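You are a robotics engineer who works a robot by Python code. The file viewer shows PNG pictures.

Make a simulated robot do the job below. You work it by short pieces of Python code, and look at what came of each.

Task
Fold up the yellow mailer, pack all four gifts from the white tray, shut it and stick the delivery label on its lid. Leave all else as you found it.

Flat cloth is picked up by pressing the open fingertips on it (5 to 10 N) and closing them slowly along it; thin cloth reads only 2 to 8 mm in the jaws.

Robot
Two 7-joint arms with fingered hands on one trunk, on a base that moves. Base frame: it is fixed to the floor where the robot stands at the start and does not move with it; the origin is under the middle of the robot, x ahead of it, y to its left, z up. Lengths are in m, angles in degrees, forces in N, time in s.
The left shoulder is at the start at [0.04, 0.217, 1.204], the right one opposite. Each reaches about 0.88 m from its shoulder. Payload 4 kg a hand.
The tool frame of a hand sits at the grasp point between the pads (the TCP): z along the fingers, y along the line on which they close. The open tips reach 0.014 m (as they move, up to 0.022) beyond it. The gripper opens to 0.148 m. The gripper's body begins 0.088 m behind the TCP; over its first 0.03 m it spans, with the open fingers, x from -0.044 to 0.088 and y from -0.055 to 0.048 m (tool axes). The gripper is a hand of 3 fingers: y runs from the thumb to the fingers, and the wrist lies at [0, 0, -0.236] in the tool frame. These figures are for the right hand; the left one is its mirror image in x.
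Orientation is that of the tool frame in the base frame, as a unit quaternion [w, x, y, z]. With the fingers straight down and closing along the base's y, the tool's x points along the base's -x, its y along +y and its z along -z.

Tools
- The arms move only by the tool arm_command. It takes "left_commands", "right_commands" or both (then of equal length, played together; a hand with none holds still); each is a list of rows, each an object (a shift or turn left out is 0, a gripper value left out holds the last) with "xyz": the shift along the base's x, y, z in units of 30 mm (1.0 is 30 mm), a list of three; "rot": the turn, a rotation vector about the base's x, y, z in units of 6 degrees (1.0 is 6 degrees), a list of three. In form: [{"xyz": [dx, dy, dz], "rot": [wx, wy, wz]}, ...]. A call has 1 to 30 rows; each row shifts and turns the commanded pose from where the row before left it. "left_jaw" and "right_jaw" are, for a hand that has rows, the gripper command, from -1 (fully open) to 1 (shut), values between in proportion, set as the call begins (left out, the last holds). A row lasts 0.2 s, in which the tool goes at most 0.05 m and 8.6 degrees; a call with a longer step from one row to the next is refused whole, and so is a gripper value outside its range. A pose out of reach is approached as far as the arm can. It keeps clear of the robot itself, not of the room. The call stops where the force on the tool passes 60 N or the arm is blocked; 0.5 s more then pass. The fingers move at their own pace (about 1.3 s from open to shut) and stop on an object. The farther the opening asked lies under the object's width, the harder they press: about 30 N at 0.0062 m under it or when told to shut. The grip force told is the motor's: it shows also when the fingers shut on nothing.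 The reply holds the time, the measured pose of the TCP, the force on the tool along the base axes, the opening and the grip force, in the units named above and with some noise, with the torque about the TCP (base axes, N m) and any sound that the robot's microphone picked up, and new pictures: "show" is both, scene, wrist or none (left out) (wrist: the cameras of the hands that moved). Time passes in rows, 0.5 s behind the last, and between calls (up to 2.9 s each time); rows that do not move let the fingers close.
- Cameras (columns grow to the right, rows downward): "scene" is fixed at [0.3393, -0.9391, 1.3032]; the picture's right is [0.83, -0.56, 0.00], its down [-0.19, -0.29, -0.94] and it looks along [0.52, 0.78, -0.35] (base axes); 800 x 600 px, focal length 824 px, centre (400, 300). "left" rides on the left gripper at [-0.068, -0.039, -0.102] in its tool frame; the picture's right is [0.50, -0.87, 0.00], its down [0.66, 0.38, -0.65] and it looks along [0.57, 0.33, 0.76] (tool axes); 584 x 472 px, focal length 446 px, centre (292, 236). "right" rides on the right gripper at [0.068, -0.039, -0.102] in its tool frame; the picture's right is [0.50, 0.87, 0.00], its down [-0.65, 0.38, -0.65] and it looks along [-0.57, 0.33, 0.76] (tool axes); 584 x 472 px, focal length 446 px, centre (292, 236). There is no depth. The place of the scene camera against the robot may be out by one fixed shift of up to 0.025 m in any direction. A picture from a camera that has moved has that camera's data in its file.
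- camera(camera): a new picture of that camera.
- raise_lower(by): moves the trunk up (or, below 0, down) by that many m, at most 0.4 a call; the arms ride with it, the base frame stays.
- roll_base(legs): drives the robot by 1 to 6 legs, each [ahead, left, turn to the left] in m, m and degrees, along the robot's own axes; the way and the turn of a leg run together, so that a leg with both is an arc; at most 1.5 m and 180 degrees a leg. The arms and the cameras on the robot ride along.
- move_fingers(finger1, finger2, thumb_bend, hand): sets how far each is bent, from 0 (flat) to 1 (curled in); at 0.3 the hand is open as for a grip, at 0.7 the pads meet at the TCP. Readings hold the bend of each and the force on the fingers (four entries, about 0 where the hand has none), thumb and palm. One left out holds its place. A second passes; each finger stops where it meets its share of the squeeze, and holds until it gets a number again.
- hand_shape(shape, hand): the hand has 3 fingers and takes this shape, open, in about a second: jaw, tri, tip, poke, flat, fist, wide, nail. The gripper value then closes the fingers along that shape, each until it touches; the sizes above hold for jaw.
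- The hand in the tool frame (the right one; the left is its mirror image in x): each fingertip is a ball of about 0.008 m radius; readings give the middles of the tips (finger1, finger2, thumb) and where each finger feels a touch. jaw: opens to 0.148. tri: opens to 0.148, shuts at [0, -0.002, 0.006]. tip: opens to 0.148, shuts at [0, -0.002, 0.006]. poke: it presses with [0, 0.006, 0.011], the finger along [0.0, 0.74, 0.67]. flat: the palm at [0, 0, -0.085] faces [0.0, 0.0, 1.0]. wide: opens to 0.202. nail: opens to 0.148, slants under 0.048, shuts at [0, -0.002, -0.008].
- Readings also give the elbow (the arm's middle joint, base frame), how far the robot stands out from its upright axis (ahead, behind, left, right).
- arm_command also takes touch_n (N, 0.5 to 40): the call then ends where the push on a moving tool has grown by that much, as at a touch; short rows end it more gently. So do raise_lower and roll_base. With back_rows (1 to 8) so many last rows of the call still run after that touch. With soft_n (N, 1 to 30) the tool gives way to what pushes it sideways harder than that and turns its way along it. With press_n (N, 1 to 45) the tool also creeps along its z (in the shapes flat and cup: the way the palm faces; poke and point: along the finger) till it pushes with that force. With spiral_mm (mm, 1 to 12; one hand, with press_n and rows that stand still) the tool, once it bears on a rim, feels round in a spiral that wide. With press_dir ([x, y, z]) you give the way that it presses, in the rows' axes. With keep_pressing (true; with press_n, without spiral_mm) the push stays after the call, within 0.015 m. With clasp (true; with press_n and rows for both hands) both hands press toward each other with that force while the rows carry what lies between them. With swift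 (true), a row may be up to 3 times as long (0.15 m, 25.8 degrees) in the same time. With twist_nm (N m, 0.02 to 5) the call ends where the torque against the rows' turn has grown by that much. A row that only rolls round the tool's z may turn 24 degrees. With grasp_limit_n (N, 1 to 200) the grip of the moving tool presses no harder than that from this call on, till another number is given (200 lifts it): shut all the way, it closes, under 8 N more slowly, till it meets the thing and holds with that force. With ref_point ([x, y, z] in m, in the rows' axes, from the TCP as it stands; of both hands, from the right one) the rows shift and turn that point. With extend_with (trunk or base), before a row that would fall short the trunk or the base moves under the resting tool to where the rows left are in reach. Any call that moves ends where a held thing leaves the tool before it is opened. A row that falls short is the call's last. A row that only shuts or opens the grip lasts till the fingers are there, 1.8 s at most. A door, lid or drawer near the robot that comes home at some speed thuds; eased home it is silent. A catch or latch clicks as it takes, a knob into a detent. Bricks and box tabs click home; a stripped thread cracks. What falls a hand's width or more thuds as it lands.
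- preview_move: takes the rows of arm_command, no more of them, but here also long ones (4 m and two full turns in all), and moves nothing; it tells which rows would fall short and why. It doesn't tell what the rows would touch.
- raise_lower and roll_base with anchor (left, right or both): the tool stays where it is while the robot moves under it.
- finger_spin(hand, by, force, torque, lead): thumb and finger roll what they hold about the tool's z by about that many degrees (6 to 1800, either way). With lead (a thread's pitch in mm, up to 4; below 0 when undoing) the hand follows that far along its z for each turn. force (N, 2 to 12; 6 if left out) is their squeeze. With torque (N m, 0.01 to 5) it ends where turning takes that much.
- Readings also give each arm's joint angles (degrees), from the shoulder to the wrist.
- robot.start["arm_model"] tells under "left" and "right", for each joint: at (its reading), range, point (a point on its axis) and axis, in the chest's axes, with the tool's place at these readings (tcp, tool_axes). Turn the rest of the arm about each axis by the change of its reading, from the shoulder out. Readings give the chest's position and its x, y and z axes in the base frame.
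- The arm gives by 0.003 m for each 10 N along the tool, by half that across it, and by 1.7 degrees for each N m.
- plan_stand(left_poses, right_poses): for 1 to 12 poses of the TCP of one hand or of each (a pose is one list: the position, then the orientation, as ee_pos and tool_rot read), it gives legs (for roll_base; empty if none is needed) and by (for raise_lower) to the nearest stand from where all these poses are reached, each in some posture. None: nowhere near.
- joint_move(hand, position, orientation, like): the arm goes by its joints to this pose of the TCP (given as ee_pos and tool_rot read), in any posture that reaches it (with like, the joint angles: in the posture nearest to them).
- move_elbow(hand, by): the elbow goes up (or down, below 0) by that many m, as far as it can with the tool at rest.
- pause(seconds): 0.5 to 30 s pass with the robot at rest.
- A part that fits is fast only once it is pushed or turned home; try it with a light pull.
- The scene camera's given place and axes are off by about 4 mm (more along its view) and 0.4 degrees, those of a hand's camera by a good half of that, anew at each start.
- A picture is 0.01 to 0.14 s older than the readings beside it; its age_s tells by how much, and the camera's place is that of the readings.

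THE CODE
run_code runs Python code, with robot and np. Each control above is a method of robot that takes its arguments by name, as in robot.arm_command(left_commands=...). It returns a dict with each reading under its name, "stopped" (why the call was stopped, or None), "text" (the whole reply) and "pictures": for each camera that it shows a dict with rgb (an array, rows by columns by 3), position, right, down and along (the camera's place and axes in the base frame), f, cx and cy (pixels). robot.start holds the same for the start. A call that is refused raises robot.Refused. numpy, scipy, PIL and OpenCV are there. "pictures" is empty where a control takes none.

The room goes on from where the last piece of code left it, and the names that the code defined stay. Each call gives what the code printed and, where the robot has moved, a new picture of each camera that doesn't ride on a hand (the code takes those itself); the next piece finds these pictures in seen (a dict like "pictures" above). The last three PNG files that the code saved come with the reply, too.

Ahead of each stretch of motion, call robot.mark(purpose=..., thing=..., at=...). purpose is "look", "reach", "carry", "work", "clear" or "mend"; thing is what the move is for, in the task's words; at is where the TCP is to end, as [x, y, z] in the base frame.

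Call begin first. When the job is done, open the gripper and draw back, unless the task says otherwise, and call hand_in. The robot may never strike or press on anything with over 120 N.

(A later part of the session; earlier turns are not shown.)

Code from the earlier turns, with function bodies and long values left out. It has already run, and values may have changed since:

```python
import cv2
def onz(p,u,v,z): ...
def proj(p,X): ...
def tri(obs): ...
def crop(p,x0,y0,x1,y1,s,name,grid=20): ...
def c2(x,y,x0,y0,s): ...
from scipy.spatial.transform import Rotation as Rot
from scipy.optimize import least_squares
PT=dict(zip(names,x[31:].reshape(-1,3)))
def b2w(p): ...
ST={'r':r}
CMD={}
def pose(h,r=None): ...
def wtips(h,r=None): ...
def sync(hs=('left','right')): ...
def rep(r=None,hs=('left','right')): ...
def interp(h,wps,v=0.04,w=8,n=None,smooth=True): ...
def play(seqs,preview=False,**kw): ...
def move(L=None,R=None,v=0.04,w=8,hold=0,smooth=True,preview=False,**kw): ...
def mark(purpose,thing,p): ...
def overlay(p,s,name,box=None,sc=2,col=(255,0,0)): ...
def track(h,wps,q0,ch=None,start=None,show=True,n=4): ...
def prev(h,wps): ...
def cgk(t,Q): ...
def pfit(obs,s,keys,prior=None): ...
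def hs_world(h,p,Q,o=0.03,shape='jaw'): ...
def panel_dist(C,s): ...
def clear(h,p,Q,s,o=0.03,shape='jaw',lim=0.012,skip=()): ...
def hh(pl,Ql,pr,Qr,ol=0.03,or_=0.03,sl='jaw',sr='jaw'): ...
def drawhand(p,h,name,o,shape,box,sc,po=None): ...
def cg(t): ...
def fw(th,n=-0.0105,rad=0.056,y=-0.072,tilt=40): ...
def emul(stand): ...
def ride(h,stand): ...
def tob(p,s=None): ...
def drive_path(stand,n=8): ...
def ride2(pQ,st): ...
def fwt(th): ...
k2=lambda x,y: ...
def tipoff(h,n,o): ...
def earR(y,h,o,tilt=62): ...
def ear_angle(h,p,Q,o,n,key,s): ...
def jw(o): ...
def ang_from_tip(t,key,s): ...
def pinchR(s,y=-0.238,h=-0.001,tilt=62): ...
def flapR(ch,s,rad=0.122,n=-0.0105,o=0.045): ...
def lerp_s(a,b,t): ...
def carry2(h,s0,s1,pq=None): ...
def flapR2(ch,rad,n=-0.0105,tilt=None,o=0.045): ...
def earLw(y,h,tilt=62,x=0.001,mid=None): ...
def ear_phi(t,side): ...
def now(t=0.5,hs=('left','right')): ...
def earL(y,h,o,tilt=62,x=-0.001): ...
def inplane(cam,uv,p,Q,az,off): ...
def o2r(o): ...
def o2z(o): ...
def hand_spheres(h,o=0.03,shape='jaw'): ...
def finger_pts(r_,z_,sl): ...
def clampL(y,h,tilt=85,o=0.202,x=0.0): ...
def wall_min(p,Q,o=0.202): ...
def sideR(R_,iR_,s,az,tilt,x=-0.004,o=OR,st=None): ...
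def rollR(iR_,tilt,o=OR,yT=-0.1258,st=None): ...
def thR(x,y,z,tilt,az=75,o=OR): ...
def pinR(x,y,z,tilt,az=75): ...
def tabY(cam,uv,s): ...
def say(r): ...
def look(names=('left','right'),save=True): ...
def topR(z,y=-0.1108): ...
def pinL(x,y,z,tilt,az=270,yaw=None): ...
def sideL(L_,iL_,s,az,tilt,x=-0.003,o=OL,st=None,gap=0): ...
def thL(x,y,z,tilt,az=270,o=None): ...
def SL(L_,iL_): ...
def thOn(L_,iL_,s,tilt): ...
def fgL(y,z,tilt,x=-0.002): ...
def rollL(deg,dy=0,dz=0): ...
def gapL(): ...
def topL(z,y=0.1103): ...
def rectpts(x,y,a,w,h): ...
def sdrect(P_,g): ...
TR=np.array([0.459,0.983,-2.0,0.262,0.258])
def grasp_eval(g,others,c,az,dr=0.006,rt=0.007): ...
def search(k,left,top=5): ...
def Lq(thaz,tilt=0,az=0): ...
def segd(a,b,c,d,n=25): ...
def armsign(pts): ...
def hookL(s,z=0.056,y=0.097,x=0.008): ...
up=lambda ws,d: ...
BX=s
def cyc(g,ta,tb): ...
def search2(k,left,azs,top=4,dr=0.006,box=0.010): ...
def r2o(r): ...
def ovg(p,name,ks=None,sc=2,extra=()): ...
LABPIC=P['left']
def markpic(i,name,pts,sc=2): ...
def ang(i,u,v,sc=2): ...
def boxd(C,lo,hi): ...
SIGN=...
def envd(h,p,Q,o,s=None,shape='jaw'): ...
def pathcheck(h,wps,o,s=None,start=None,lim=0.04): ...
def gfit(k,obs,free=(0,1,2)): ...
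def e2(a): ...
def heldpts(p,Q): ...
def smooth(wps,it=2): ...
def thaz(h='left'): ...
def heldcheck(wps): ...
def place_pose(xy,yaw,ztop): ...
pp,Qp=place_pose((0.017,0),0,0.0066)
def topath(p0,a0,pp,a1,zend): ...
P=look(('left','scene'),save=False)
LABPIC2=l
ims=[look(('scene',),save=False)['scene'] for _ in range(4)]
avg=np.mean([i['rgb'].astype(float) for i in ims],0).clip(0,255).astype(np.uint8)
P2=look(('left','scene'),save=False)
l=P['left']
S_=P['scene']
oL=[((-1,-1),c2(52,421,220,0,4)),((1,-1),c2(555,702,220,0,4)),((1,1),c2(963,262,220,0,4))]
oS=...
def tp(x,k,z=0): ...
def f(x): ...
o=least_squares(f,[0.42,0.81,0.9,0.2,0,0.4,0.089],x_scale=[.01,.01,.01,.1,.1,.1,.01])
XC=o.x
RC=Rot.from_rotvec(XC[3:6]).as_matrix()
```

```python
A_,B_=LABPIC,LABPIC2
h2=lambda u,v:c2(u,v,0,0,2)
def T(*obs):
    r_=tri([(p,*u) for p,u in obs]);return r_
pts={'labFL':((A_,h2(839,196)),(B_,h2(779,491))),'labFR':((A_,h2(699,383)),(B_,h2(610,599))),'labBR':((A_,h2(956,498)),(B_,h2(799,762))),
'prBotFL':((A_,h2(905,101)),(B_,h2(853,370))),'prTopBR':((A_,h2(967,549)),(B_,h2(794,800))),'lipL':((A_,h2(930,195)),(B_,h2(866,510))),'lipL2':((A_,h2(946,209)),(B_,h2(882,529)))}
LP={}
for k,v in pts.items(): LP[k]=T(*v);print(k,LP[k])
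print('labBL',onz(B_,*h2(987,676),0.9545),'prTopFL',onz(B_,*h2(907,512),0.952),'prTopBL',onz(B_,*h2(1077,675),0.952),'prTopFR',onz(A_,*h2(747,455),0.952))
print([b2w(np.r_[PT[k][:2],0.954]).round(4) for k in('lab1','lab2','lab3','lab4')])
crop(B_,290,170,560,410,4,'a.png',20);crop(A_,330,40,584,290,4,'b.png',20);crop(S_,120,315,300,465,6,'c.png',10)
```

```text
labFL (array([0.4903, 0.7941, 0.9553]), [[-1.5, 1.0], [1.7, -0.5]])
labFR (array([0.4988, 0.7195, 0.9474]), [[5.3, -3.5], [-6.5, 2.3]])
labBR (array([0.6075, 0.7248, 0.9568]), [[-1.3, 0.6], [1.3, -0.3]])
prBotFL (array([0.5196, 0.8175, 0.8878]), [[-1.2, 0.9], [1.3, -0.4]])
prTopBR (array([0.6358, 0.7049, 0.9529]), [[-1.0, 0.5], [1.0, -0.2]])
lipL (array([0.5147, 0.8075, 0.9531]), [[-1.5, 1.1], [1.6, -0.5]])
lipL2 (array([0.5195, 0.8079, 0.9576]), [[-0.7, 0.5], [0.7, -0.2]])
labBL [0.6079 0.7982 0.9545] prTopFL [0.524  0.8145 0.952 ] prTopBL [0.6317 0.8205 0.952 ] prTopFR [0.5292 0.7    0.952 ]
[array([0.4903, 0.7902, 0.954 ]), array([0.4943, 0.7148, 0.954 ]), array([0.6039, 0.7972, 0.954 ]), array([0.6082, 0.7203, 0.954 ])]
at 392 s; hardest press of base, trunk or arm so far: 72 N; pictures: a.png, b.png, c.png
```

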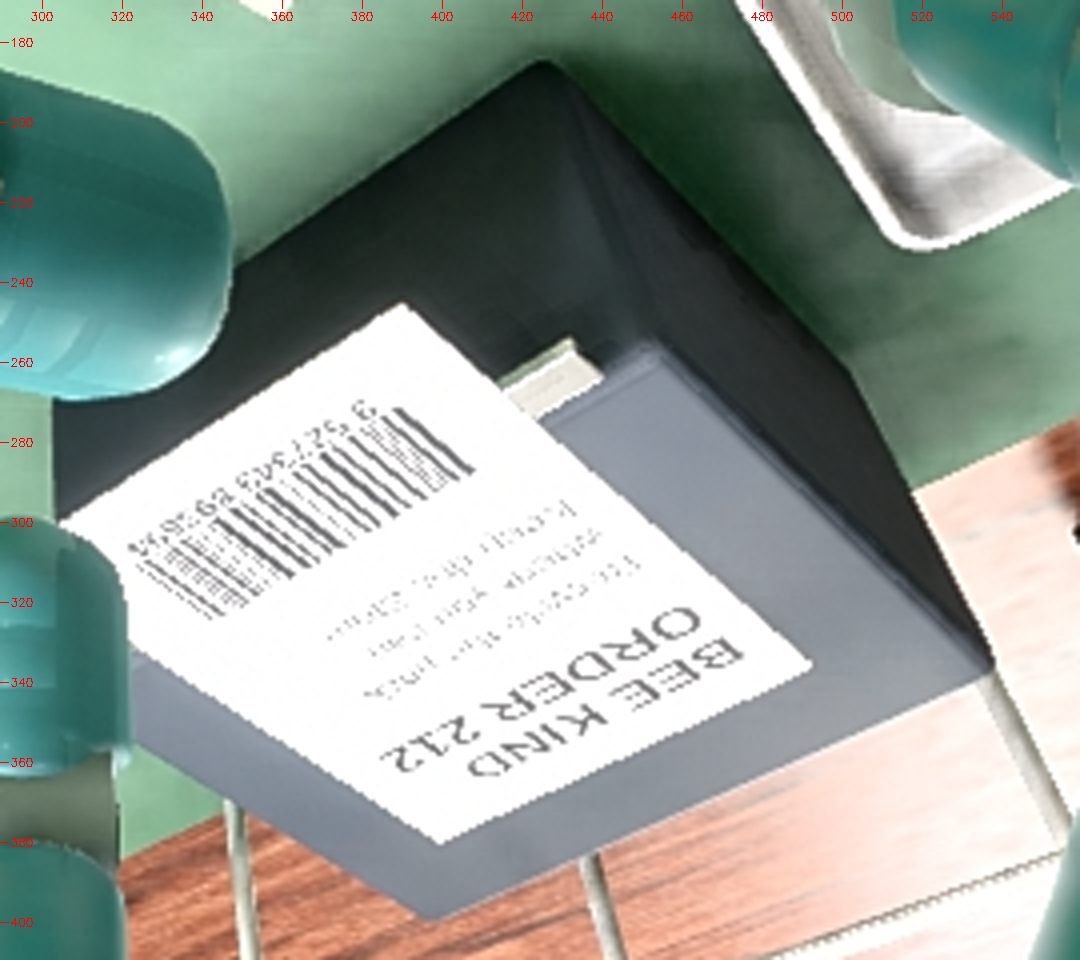

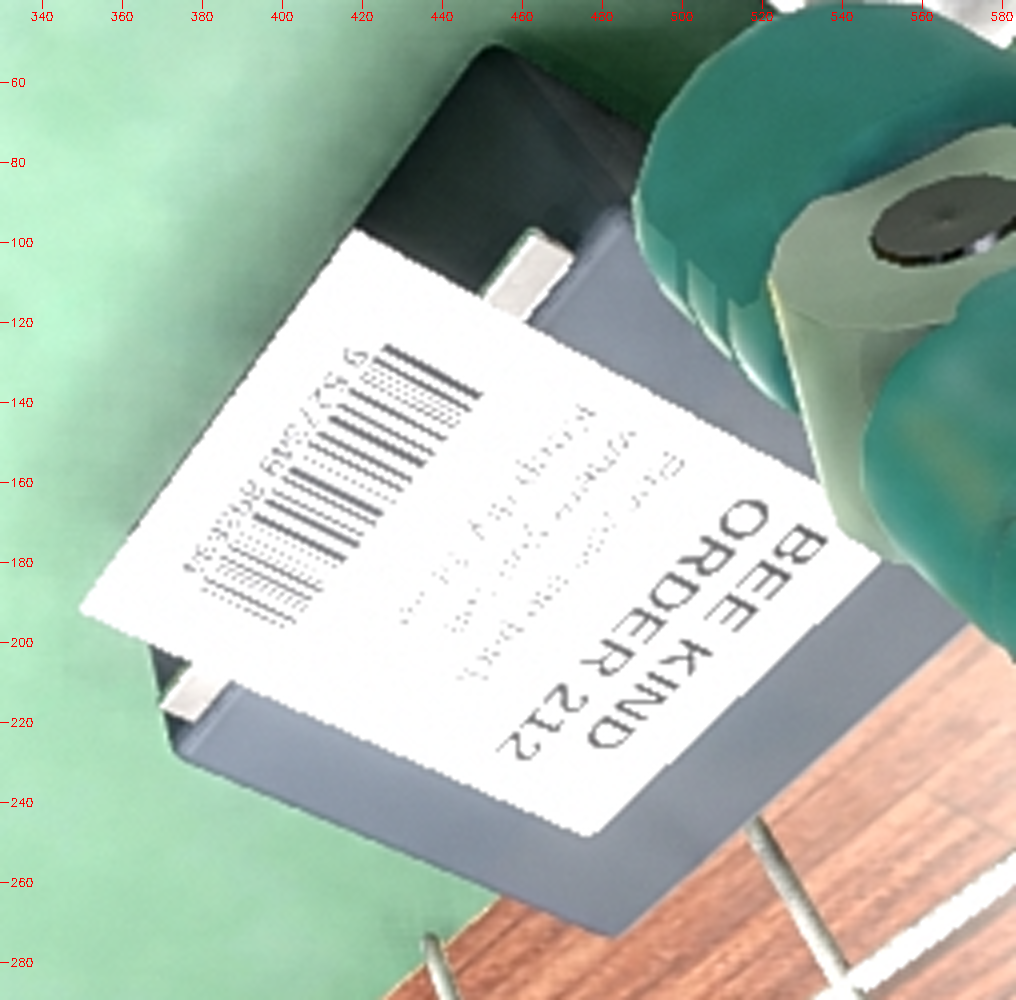

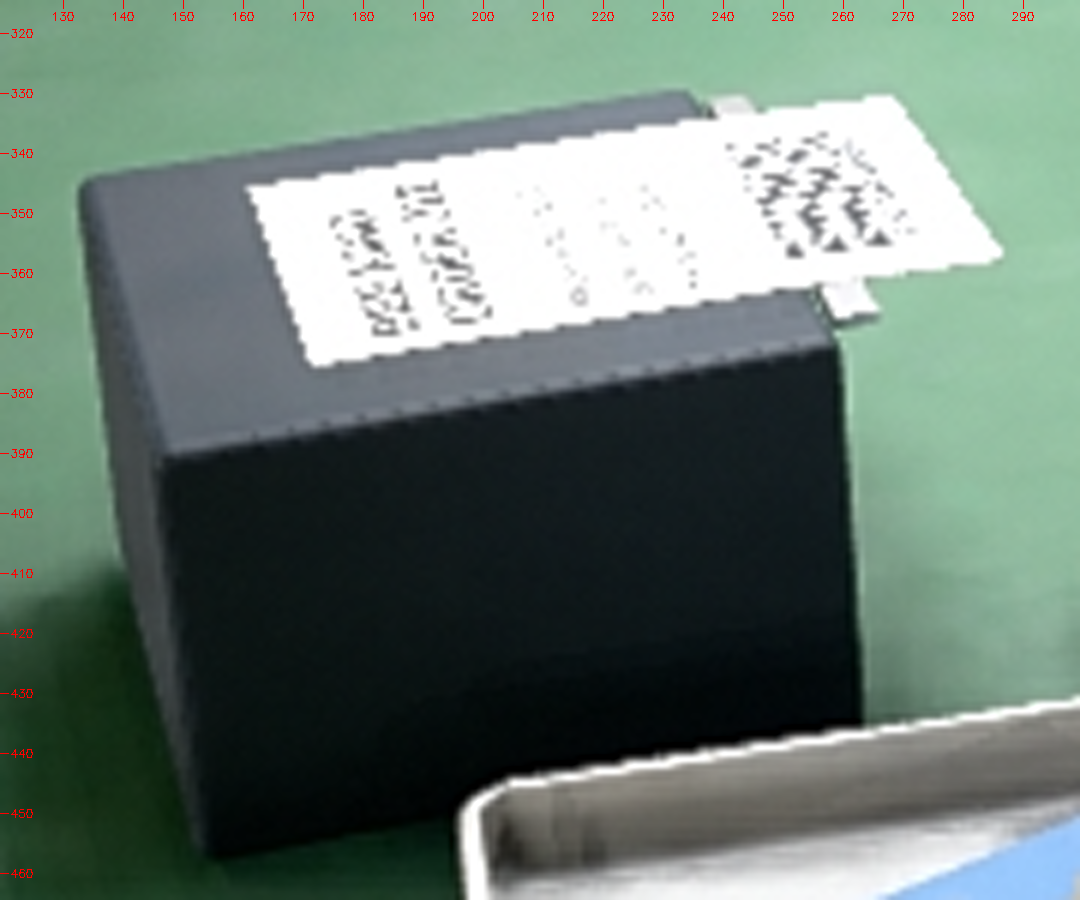

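```python
def envd(h,p,Q,o,s=None,shape='jaw'):
    C,R_,N=hs_world(h,p,Q,o,shape);R_=R_.copy();R_[np.array(N)=='wrist']=0.07
    d={'shelf':boxd(C,[0.44,-0.02,1.383],[0.70,1.2,1.9])-R_,'printer':boxd(C,[0.514,0.695,0.88],[0.64,0.823,0.956])-R_,'label':boxd(C,[0.489,0.713,0.951],[0.61,0.799,0.957])-R_,'grid':0.665-C[:,0]-R_,
       'sign':np.linalg.norm(C[:,None]-SIGN[None],axis=2).min(1)-R_,'box':np.min([x for k,x in panel_dist(C,s or BX).items() if k!='base'],0)-R_,
       'rim':np.hypot(np.maximum(abs(sdrect(C,TR)-0.002)-0.002,0),np.maximum(C[:,2]-0.903,0))-R_}
    return {k:(x.min(),N[x.argmin()]) for k,x in d.items()}
def pinchpose(ctop,Rt,w,t,idle,up=0.0028,bias=0.002):
    # hand square to the tile; idle = azimuth of the curled finger 1 in the tile's axes
    r_=(w+0.0125)/1.732;Q=Rt@Lq(idle-120)
    return ctop+Rt@np.r_[(r_/2+bias)*e2(idle),-t+up+0.006],Q
pg,Qg=pinchpose(XC[:3],RC,0.089,0.0066,90,bias=0.001)
print(pg,[ (pg+Qg@tipoff('left',n,0.115)).round(4) for n in('f2','th')])
print({k:(round(d*1000),n) for k,(d,n) in envd('left',pg,Qg,[0.0,0.115,0.115]).items()})
sync(('left',))
WA_=[(pg+[-0.01,-0.005,0.075],Lq(20)),(pg+[0,-0.003,0.022],Qg)]
pathcheck('left',WA_+[(pg,Qg)],[0.0,0.115,0.115]);prev('left',WA_+[(pg,Qg)]);track('left',WA_+[(pg,Qg)],ST['r']['left_joint angles']);
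```

```text
[0.4119 0.8434 0.9084] [array([0.369 , 0.7962, 0.8913]), array([0.4766, 0.8325, 0.9004])]
{'shelf': (176, 'wrist'), 'printer': (22, 'th1'), 'label': (15, 'th2'), 'grid': (173, 'th1'), 'sign': (112, 'f21'), 'box': (260, 'wrist'), 'rim': (-7, 'f1tip')}
left printer 22 th1 [0.41 0.84 0.92] | label 15 th1 [0.41 0.84 0.92] | rim -7 f1tip [0.41 0.84 0.91]
every row is in reach
left fingertips at the last pose, as now bent (base frame): [[0.717, -0.304, 0.915], [0.764, -0.283, 0.891], [0.668, -0.292, 0.9]]
l [0.402 0.838 0.983] err 0.0 q [  78.   92.  -97.   90. -114.   84.   56.] elb [0.24 1.05 1.31] wr [0.4  0.84 1.22]
l [0.412 0.84  0.93 ] err 0.0 q [  71.   82.  -99.   81. -121.   88.   27.] elb [0.27 0.99 1.29] wr [0.41 0.79 1.16]
l [0.412 0.843 0.908] err 0.0 q [  67.   81.  -97.   79. -119.   84.   29.] elb [0.27 0.99 1.28] wr [0.41 0.79 1.14]
at 392 s; hardest press of base, trunk or arm so far: 72 N; pictures: scene
```

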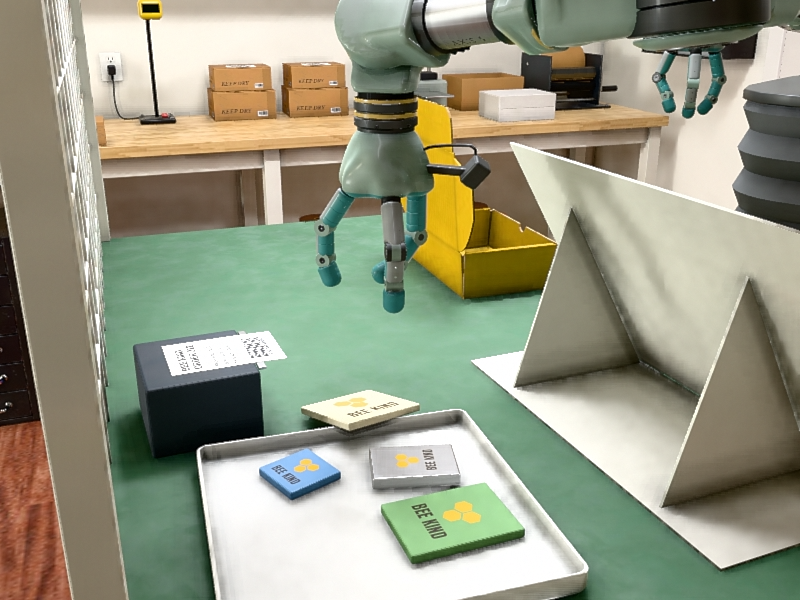

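```python
mark('mend','cream gift',pg)
r=ST['r']=robot.move_fingers(finger2=0.383,thumb_bend=0.383,hand='left')
r=move(L=WA_,v=0.025,w=8);rep(hs=('left',));print(r['left_fingertips'])
P=look(('left','scene'),save=False)
def tilepoly(x): return np.array([tp(x,k) for k in[(-1,-1),(1,-1),(1,1),(-1,1)]])
ovg(P['left'],'c.png',['blue','grey','green'],extra=[tilepoly(XC)]);crop(P['scene'],240,300,500,500,4,'a.png',20)
```

```text
L p [0.4123 0.8438 0.9289] z [ 0.    0.22 -0.98] y [-0.98  0.18  0.04] F [ 0.2 -0.6 -0.3] M [-0.02 -0.01 -0.05] open 0.0535 grip 0.0 fingers [0.8, 0.38, 0.39] ff [0.0, 0.1, 0.0, 0.0, 0.0, 0.0]
   tips [[0.415, 0.835, 0.9364], [0.3679, 0.7952, 0.9123], [0.4809, 0.8321, 0.9199]] elbow [0.262 0.993 1.295] q [76.4, 82.6, -105.3, 81.9, -118.9, 85.6, 27.8]
t | 396.4 | chest | [-0.293  0.82   1.32 ] | left joints allow a turn about the tool's z of: [200.0, -140.0] | hardest press of base, trunk or arm so far: 72 N
[[0.0063, -0.004, -0.0092], [0.0584, 0.0341, 0.0056], [0.0003, -0.0699, 0.0064]]
at 396 s; hardest press of base, trunk or arm so far: 72 N; pictures: scene, c.png, a.png
```

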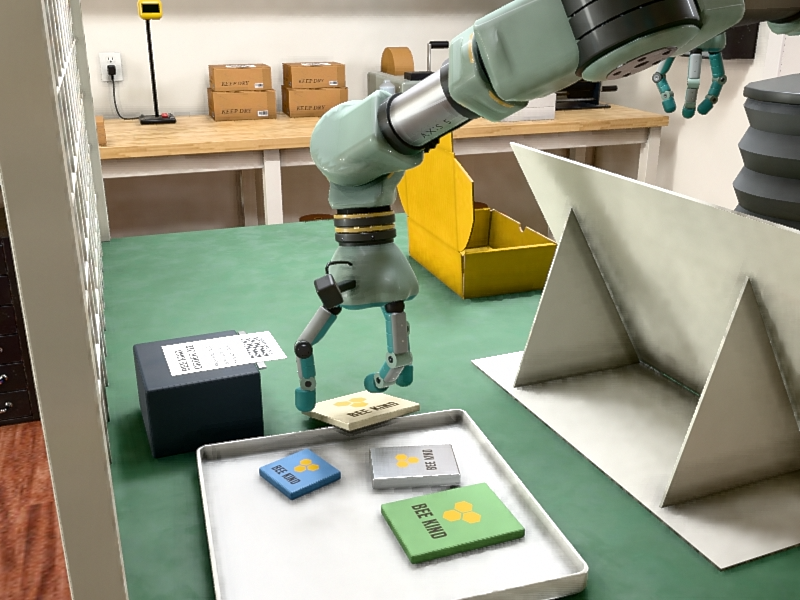

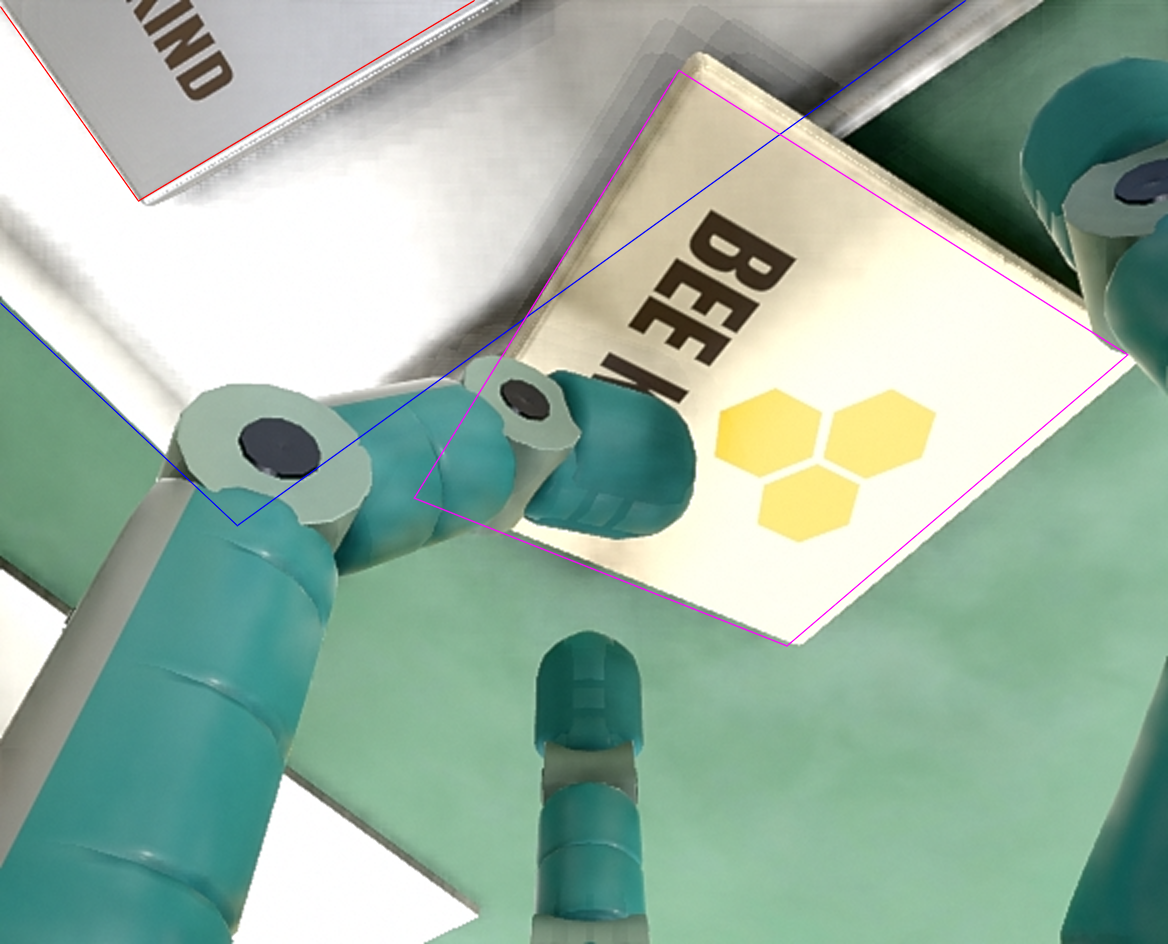

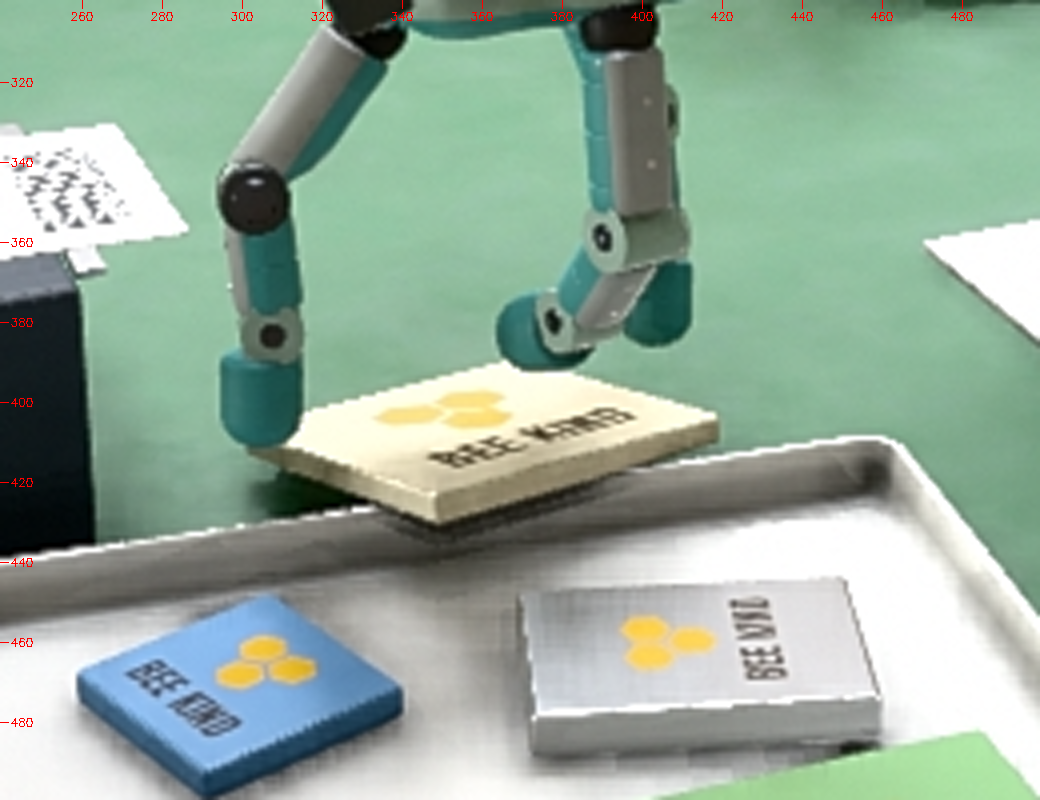

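```python
l2=P['left'];oL2=[((1,1),c2(696,64,0,0,2)),((-1,-1),c2(797,648,0,0,2))]
def f2_(x): return np.r_[f(x),0.6*np.concatenate([proj(l2,tp(x,k))-u for k,u in oL2])]
o=least_squares(f2_,XC,x_scale=[.01,.01,.01,.1,.1,.1,.01]);print((o.x-XC).round(4),o.fun.round(1));XC=o.x;RC=Rot.from_rotvec(XC[3:6]).as_matrix()
pg,Qg=pinchpose(XC[:3],RC,0.089,0.0066,90,up=0.0026,bias=0.0015);print(pg)
sync(('left',))
r=move(L=[(pg,Qg)],v=0.004,w=4,touch_n=2);rep(hs=('left',))
def intile(p): return ((np.asarray(p)-XC[:3])@RC).round(4)
print([intile(t) for t in wtips('left',ST['r'])])
P=look(('left','scene'),save=False);crop(P['scene'],270,340,450,460,6,'a.png',10);ovg(P['left'],'c.png',['blue','grey','green'],extra=[tilepoly(XC)])
```

```text
[ 0.0008 -0.0004 -0.0006 -0.0039  0.0115 -0.0049  0.0002] [ 0.1  1.7 -0.9  0.4  0.1  1.5 -0.4  0.8 -0.4  0.5 -1.4  1.5 -0.3 -0.  -0.3 -2.3  0.3 -2.1 -0.5]
[0.4128 0.8435 0.9076]
L p [0.4141 0.844  0.9086] z [ 0.    0.22 -0.98] y [-0.98  0.19  0.04] F [ 0.6 -0.3 -0.5] M [ 0.   -0.02  0.03] open 0.0535 grip 0.1 fingers [0.8, 0.38, 0.39] ff [0.0, 0.1, 0.1, 0.0, 0.0, 0.2]
   tips [[0.4167, 0.8352, 0.9161], [0.3692, 0.7959, 0.892], [0.4826, 0.8316, 0.8996]] elbow [0.263 0.983 1.288] q [73.4, 81.0, -105.6, 79.5, -116.6, 81.4, 28.4]
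t | 398.2 | chest | [-0.293  0.82   1.32 ] | left joints allow a turn about the tool's z of: [200.0, -140.0] | hardest press of base, trunk or arm so far: 72 N
[array([0.0017, 0.0236, 0.0121]), array([-0.0574, -0.0023, -0.0031]), array([ 0.0617, -0.0044, -0.0031])]
at 398 s; hardest press of base, trunk or arm so far: 72 N; pictures: scene, a.png, c.png
```

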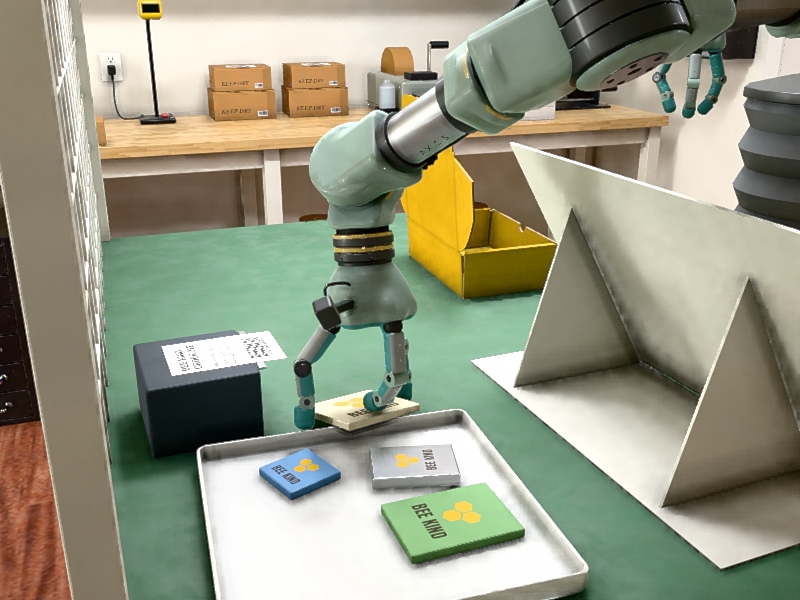

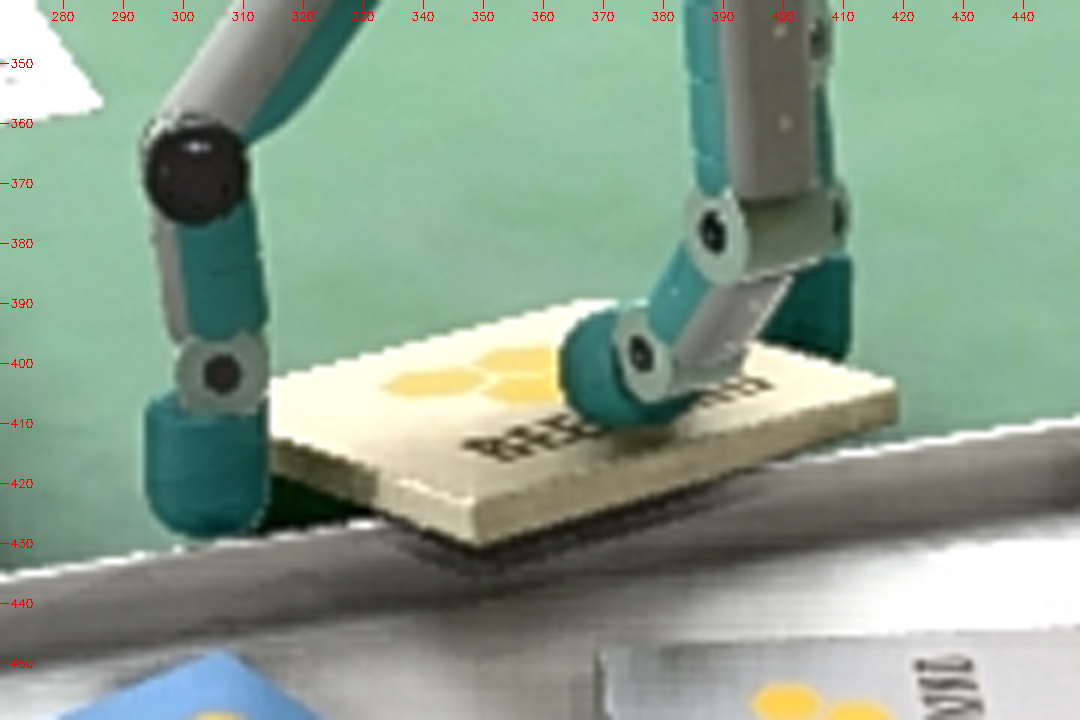

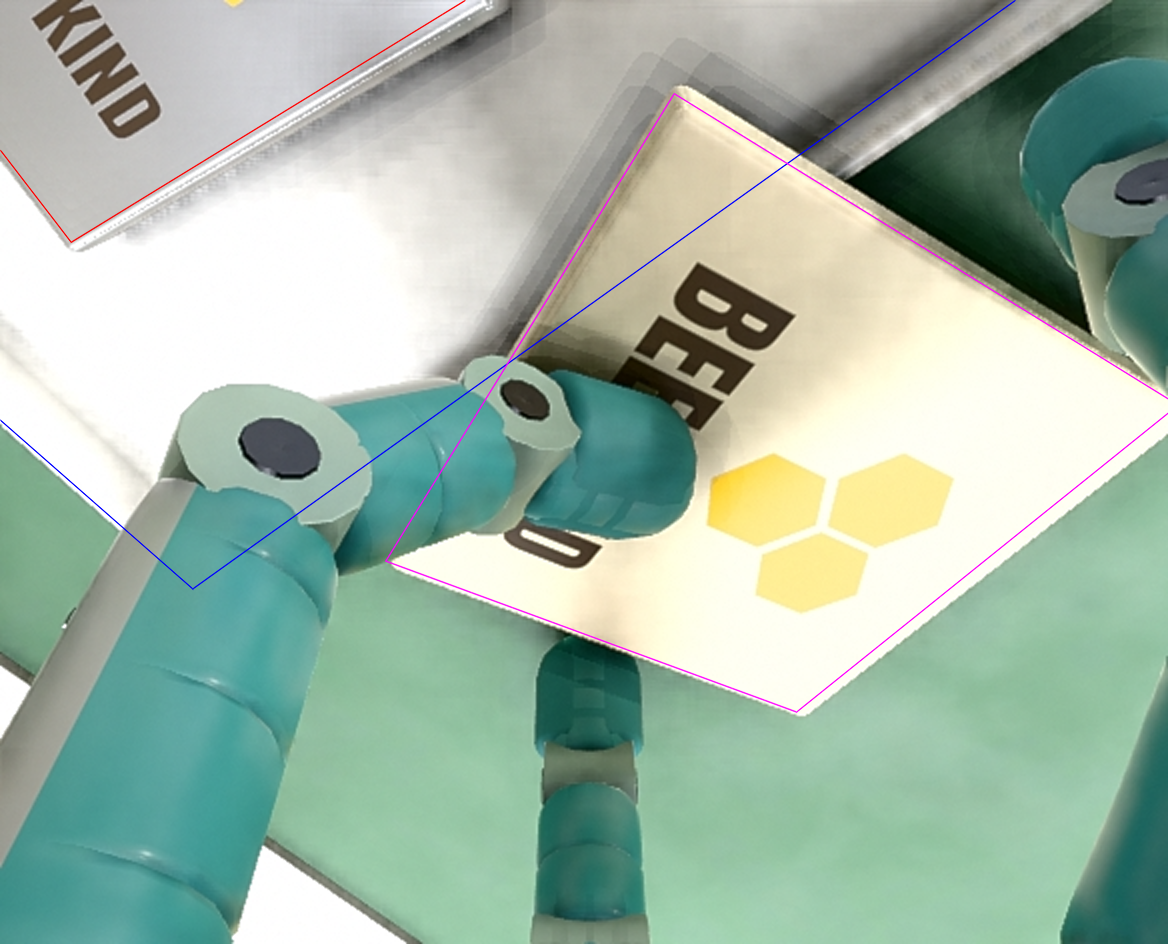

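```python
mark('work','cream gift',pose('left')[0])
r=ST['r']=robot.move_fingers(finger2=0.45,thumb_bend=0.45,hand='left')
def grip():
    r=ST['r'];print(r['clock'],r['left_bend'],r['left_finger forces'],[None if not isinstance(t,(list,tuple)) else (np.array(t)-c).round(4).tolist() for t,c in zip(r['left_touch'],r['left_fingertips'])] if 'left_touch' in r else None)
grip();print(r['left_fingertips'])
p0,Q0=CMD['left']
if min(r['left_finger forces'][1],r['left_finger forces'][4])<2.5: ST['r']=robot.pause(seconds=0.6);grip()
mark('carry','cream gift',pp)
r=play({'left':[(p0+[0,0,z],Q0) for z in (0.003,0.008,0.014,0.018)]});grip();Pa=look(('left',),save=False)['left']
ST['r']=robot.pause(seconds=1.0);grip();P=look(('left','scene'),save=False)
crop(P['scene'],270,320,450,440,6,'a.png',10)
d=np.stack([cv2.cvtColor(Pa['rgb'],cv2.COLOR_RGB2GRAY)]+[cv2.cvtColor(P['left']['rgb'],cv2.COLOR_RGB2GRAY)]*2,2);crop(d,0,0,584,472,2,'c.png',0)
```

```text
399.3 [0.8, 0.42, 0.44] [0.0, 6.8, 0.0, 0.1, 6.7, 0.1] [None, [-0.0017, -0.0041, 0.0001], [0.0031, 0.0046, 0.0004]]
[[0.0063, -0.004, -0.0092], [0.0513, 0.0309, 0.0058], [-0.0007, -0.0552, 0.0061]]
400.5 [0.8, 0.41, 0.44] [0.0, 7.0, 0.0, 0.1, 7.2, 0.0] [None, [-0.0025, -0.0063, -0.0015], [0.0027, 0.006, -0.0001]]
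401.5 [0.8, 0.41, 0.44] [0.0, 7.1, 0.1, 0.0, 7.1, 0.0] [None, [-0.0034, -0.0058, 0.0], [0.0031, 0.0053, 0.0]]
at 402 s; hardest press of base, trunk or arm so far: 72 N; pictures: scene, a.png, c.png
```

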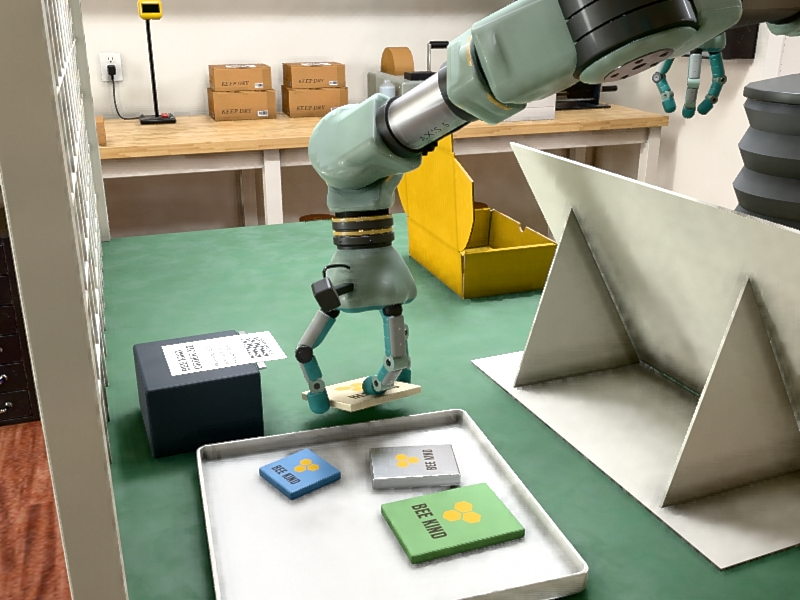

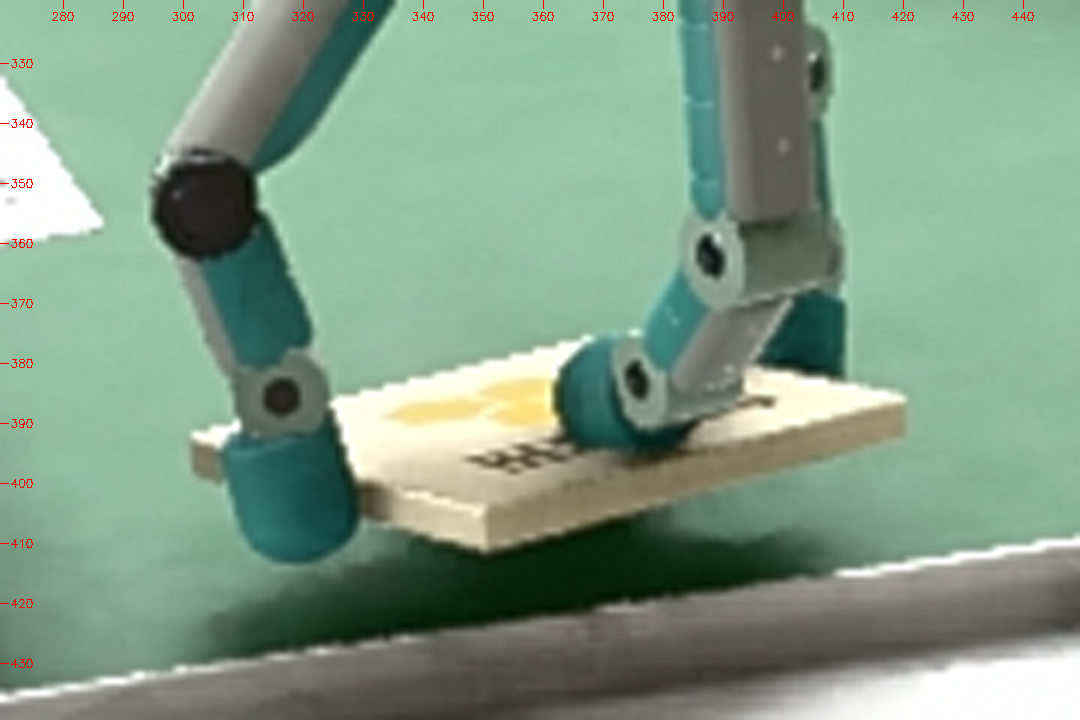

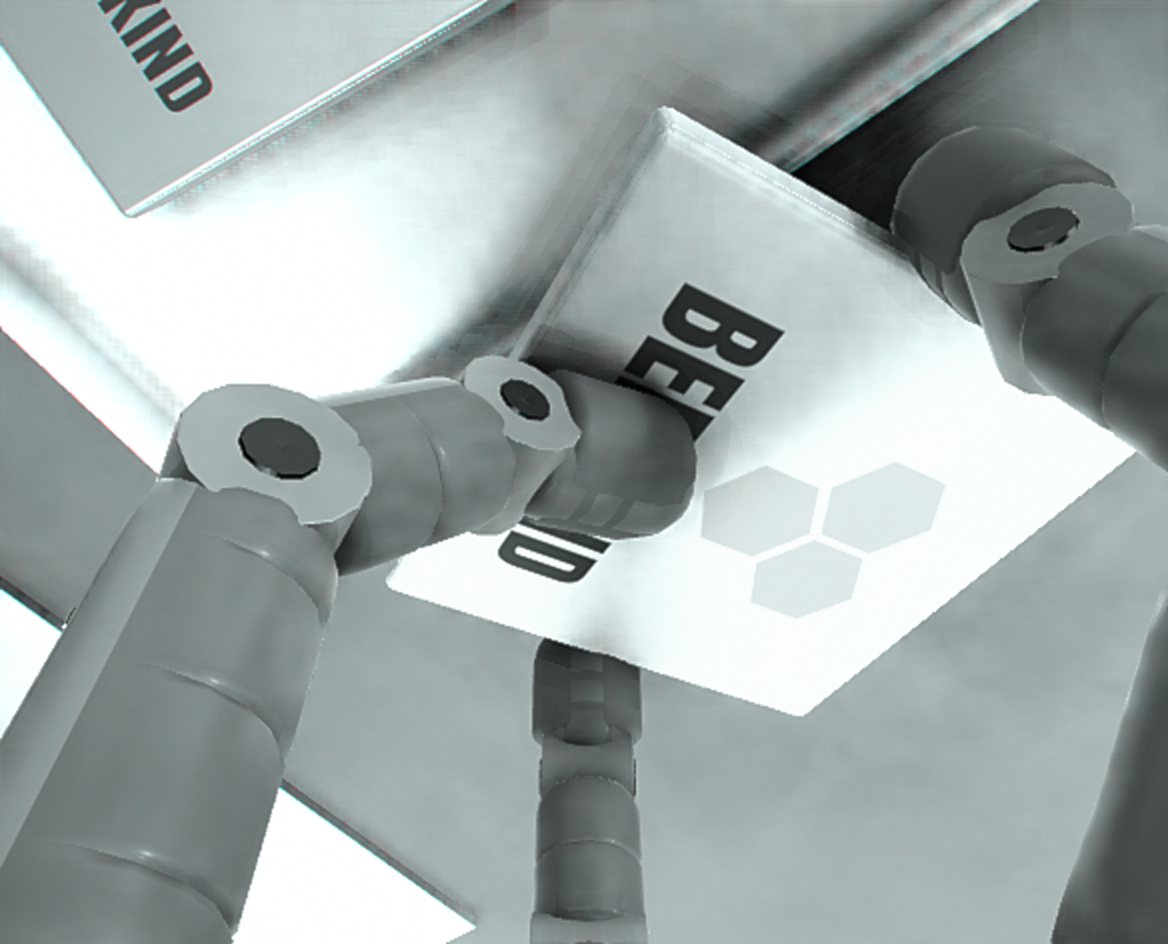

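```python
l=P['left'];p0,Q0=pose('left')
def onplane(p,u,pt0,n):
    d=p['along']+(u[0]-p['cx'])/p['f']*p['right']+(u[1]-p['cy'])/p['f']*p['down'];return p['position']+d*((pt0-p['position'])@n)/(d@n)
def intool(p,u,z): return Q0.T@(onplane(p,u,p0+Q0[:,2]*z,Q0[:,2])-p0)
q=np.array([intool(l,c2(*u,0,0,2),0.0022) for u in[(664,112),(803,717),(383,585)]]);print(q.round(4),np.linalg.norm(q[0]-q[2]),np.linalg.norm(q[1]-q[2]))
d=(q[1]-q[2]);d/=np.linalg.norm(d);zz=np.array([0,0,-1.]);HELD=dict(c=(q[0]+q[1])/2,R=np.c_[d,np.cross(zz,d),zz],w=0.089,h=0.089,t=0.0066)
pp,Qp=place_pose((0.017,0),0,0.0066);a1=np.degrees(np.arctan2(-Qp[1,1],-Qp[0,1]));print(pp,a1)
def topath(p0,a0,pp,a1,zend,first):
    f=lambda t:a0+(a1-a0)*t
    return smooth([(p0,a0)]+[(p,f(t)) for p,t in first]+[((0.315,0.67,1.105),f(.45)),((0.26,0.615,1.185),f(.6)),((0.14,0.605,1.185),f(.75)),((0.045,0.53,1.15),f(.9)),((pp[0]-0.025,pp[1]+0.01,1.07),a1),((pp[0]-0.006,pp[1],zend),a1)])
sync(('left',));WC=topath(CMD['left'][0],thaz(),pp,a1,0.995,[((0.40,0.835,0.985),0.05),((0.365,0.76,1.045),0.25)])
pathcheck('left',WC,[0.0,0.10,0.10],lim=0.05);heldcheck(WC);print(interp('left',WC,0.032,7,0));prev('left',interp('left',WC,0.05,8,28))
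```

```text
[[-0.0336 -0.028   0.0022]
 [ 0.0897  0.0018  0.0022]
 [ 0.0149  0.0515  0.0022]] 0.09311959911266403 0.08982183420251022
[0.0835 0.3992 0.8908] 56.81467485233656
left printer 26 th1 [0.41 0.84 0.94] | label 19 th1 [0.41 0.84 0.94] | rim 20 f1tip [0.41 0.84 0.94]
held: printer 0 [0.41 0.84 0.93] | lid 26 [0.08 0.4  1.  ] | tuck 35 [0.12 0.59 1.18]
28
every row is in reach
left fingertips at the last pose, as now bent (base frame): [[1.145, 0.039, 1.004], [1.14, 0.098, 0.99], [1.113, 0.0, 0.989]]
at 402 s; hardest press of base, trunk or arm so far: 72 N; pictures: scene
```

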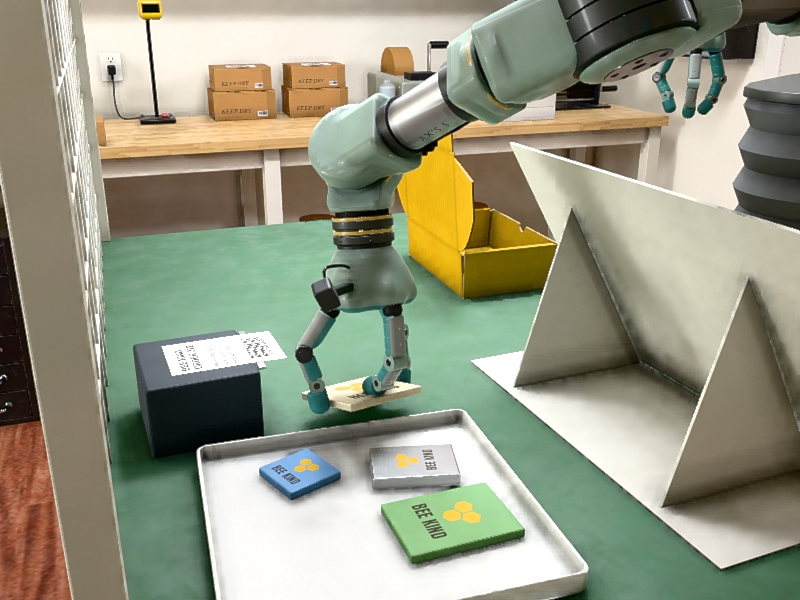

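```python
def heldcheck(wps):
    w={}
    for p,Q in interp('left',wps,0.012,8):
        C=heldpts(p,Q);d={'printer':boxd(C,[0.514,0.695,0.88],[0.64,0.823,0.956]).min(),'label':boxd(C,[0.489,0.713,0.951],[0.61,0.799,0.957]).min(),'sign':np.linalg.norm(C[:,None]-SIGN[None],axis=2).min(),**{k:x.min() for k,x in panel_dist(C,BX).items() if k!='base'}}
        for k,x in d.items():
            if x<w.get(k,(9,))[0]: w[k]=(x,p.round(2))
    print('held:',' | '.join(f'{k} {d*1000:.0f} {p}' for k,(d,p) in w.items() if d<0.04));return min(d for d,p in w.values())
WC=topath(CMD['left'][0],thaz(),pp,a1,0.995,[((0.388,0.835,0.985),0.05),((0.36,0.76,1.045),0.25)])
WC=[(CMD['left'][0]+[-0.008,0,0.012],CMD['left'][1])]+WC
if heldcheck(WC)>0.012:
    mark('carry','cream gift',pp)
    r=play({'left':interp('left',WC,0.032,7,30)});rep(hs=('left',));grip()
    P=look(('left','scene'),save=False);overlay(P['left'],BX,'c.png',None,2)
```

```text
held: printer 37 [0.41 0.84 0.93] | label 23 [0.4  0.84 0.95] | lid 26 [0.08 0.4  1.  ] | tuck 35 [0.12 0.58 1.18]
L p [0.0757 0.4003 0.9964] z [-0. -0. -1.] y [-0.55 -0.84  0.  ] F [-0.   0.2 -0.5] M [-0.01  0.02  0.01] open 0.0377 grip 6.9 fingers [0.8, 0.41, 0.44] ff [0.1, 6.9, 0.0, 0.1, 7.0, 0.0]
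   tips [[0.0832, 0.4002, 1.0056], [0.103, 0.3432, 0.9898], [0.1055, 0.4457, 0.9904]] elbow [0.19  0.661 1.24 ] q [76.3, 26.5, -82.4, 85.7, -137.9, 109.7, 141.7]
t | 408.2 | chest | [-0.293  0.817  1.315] | left_touch: [-, [0.0506, 0.0264, 0.0061], [0.003, -0.0492, 0.0056]] | left joints allow a turn about the tool's z of: [330.0, -40.0] | hardest press of base, trunk or arm so far: 72 N
408.2 [0.8, 0.41, 0.44] [0.1, 6.9, 0.0, 0.1, 7.0, 0.0] [None, [-0.0035, -0.0065, -0.0005], [0.0028, 0.0051, -0.0003]]
at 408 s; hardest press of base, trunk or arm so far: 72 N; pictures: scene, c.png
```

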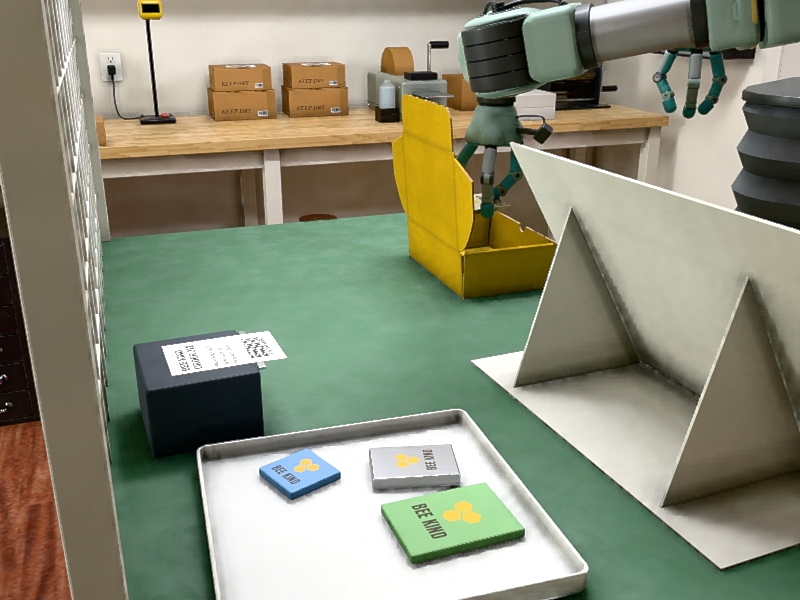

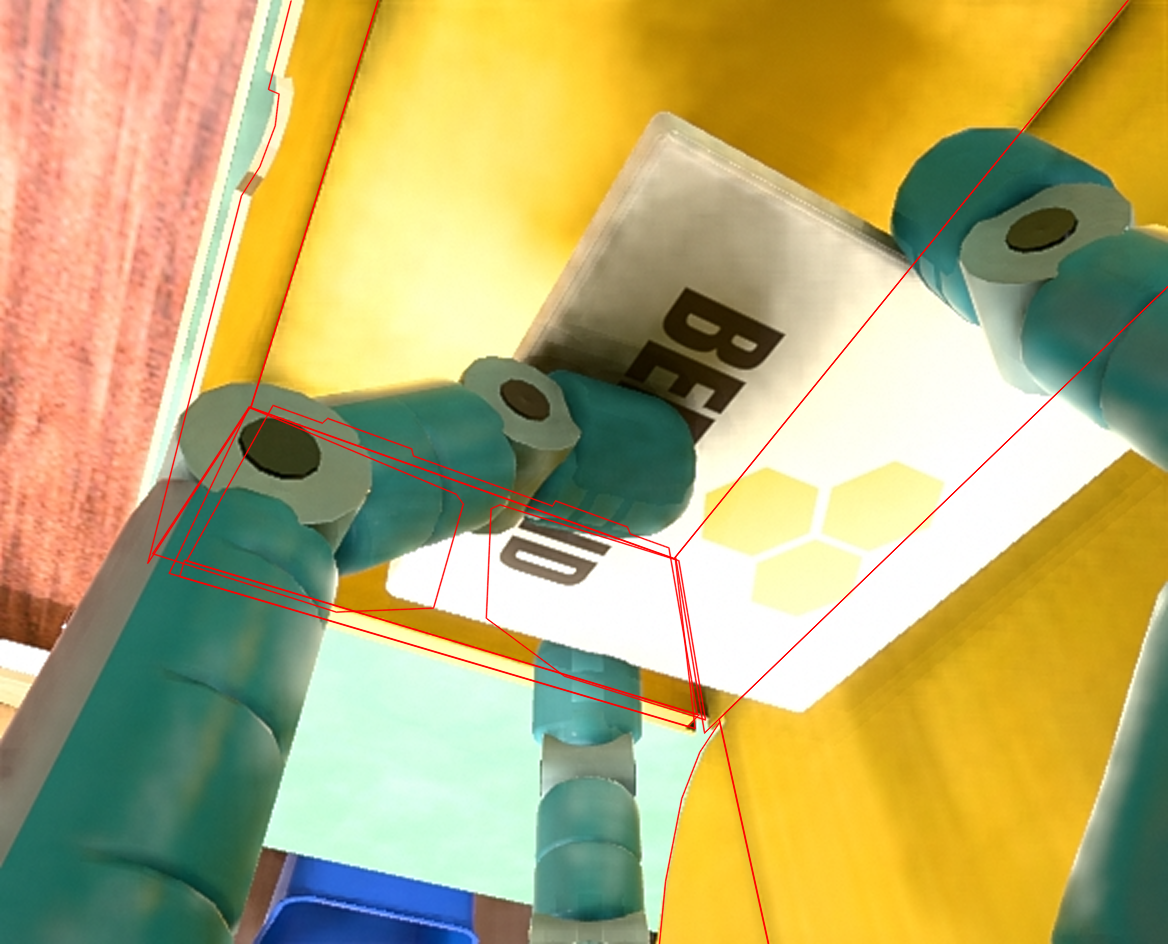

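```python
BX['F']=87
r=ST['r']=robot.move_elbow(hand='left',by=0.10);rep(hs=('left',));sync(('left',))
r=move(L=[(np.array([pp[0]-0.001,pp[1],0.95]),Qp),(np.array([pp[0],pp[1],0.912]),Qp)],v=0.018,w=6);rep(hs=('left',));grip()
P=look(('left','scene'),save=False);overlay(P['left'],BX,'c.png',None,2)
```

```text
L p [0.0756 0.4002 0.9962] z [-0. -0. -1.] y [-0.54 -0.84  0.  ] F [ 0.2  0.3 -0.7] M [0.02 0.04 0.03] open 0.0375 grip 7.3 fingers [0.8, 0.41, 0.44] ff [0.0, 7.0, 0.0, 0.1, 6.9, 0.1]
   tips [[0.0831, 0.4001, 1.0054], [0.1031, 0.3431, 0.9897], [0.1053, 0.4456, 0.9902]] elbow [0.184 0.643 1.339] q [95.1, 23.8, -115.1, 85.5, -106.0, 79.4, 156.0]
t | 409.7 | chest | [-0.293  0.818  1.319] | left_touch: [-, [0.0509, 0.0268, 0.006], [0.0028, -0.0487, 0.0059]] | hardest press of base, trunk or arm so far: 72 N
L p [0.0844 0.3995 0.9103] z [ 0.  0. -1.] y [-0.55 -0.83 -0.  ] F [ 0.5  0.6 -0.4] M [-0.01 -0.02  0.02] open 0.0375 grip 7.5 fingers [0.8, 0.41, 0.44] ff [0.0, 7.0, 0.0, 0.1, 7.1, 0.0]
   tips [[0.0919, 0.3994, 0.9195], [0.1114, 0.3423, 0.9036], [0.1146, 0.4447, 0.9045]] elbow [0.175 0.634 1.28 ] q [85.4, 21.8, -115.8, 77.6, -108.9, 73.0, 154.8]
t | 412.4 | chest | [-0.293  0.818  1.319] | left_touch: [-, [0.0511, 0.0265, 0.0059], [0.0026, -0.0493, 0.006]] | left joints allow a turn about the tool's z of: [320.0, -20.0] | hardest press of base, trunk or arm so far: 72 N
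412.4 [0.8, 0.41, 0.44] [0.0, 7.0, 0.0, 0.1, 7.1, 0.0] [None, [-0.003, -0.0064, -0.0007], [0.0024, 0.005, 0.0001]]
at 412 s; hardest press of base, trunk or arm so far: 72 N; pictures: scene, c.png
```

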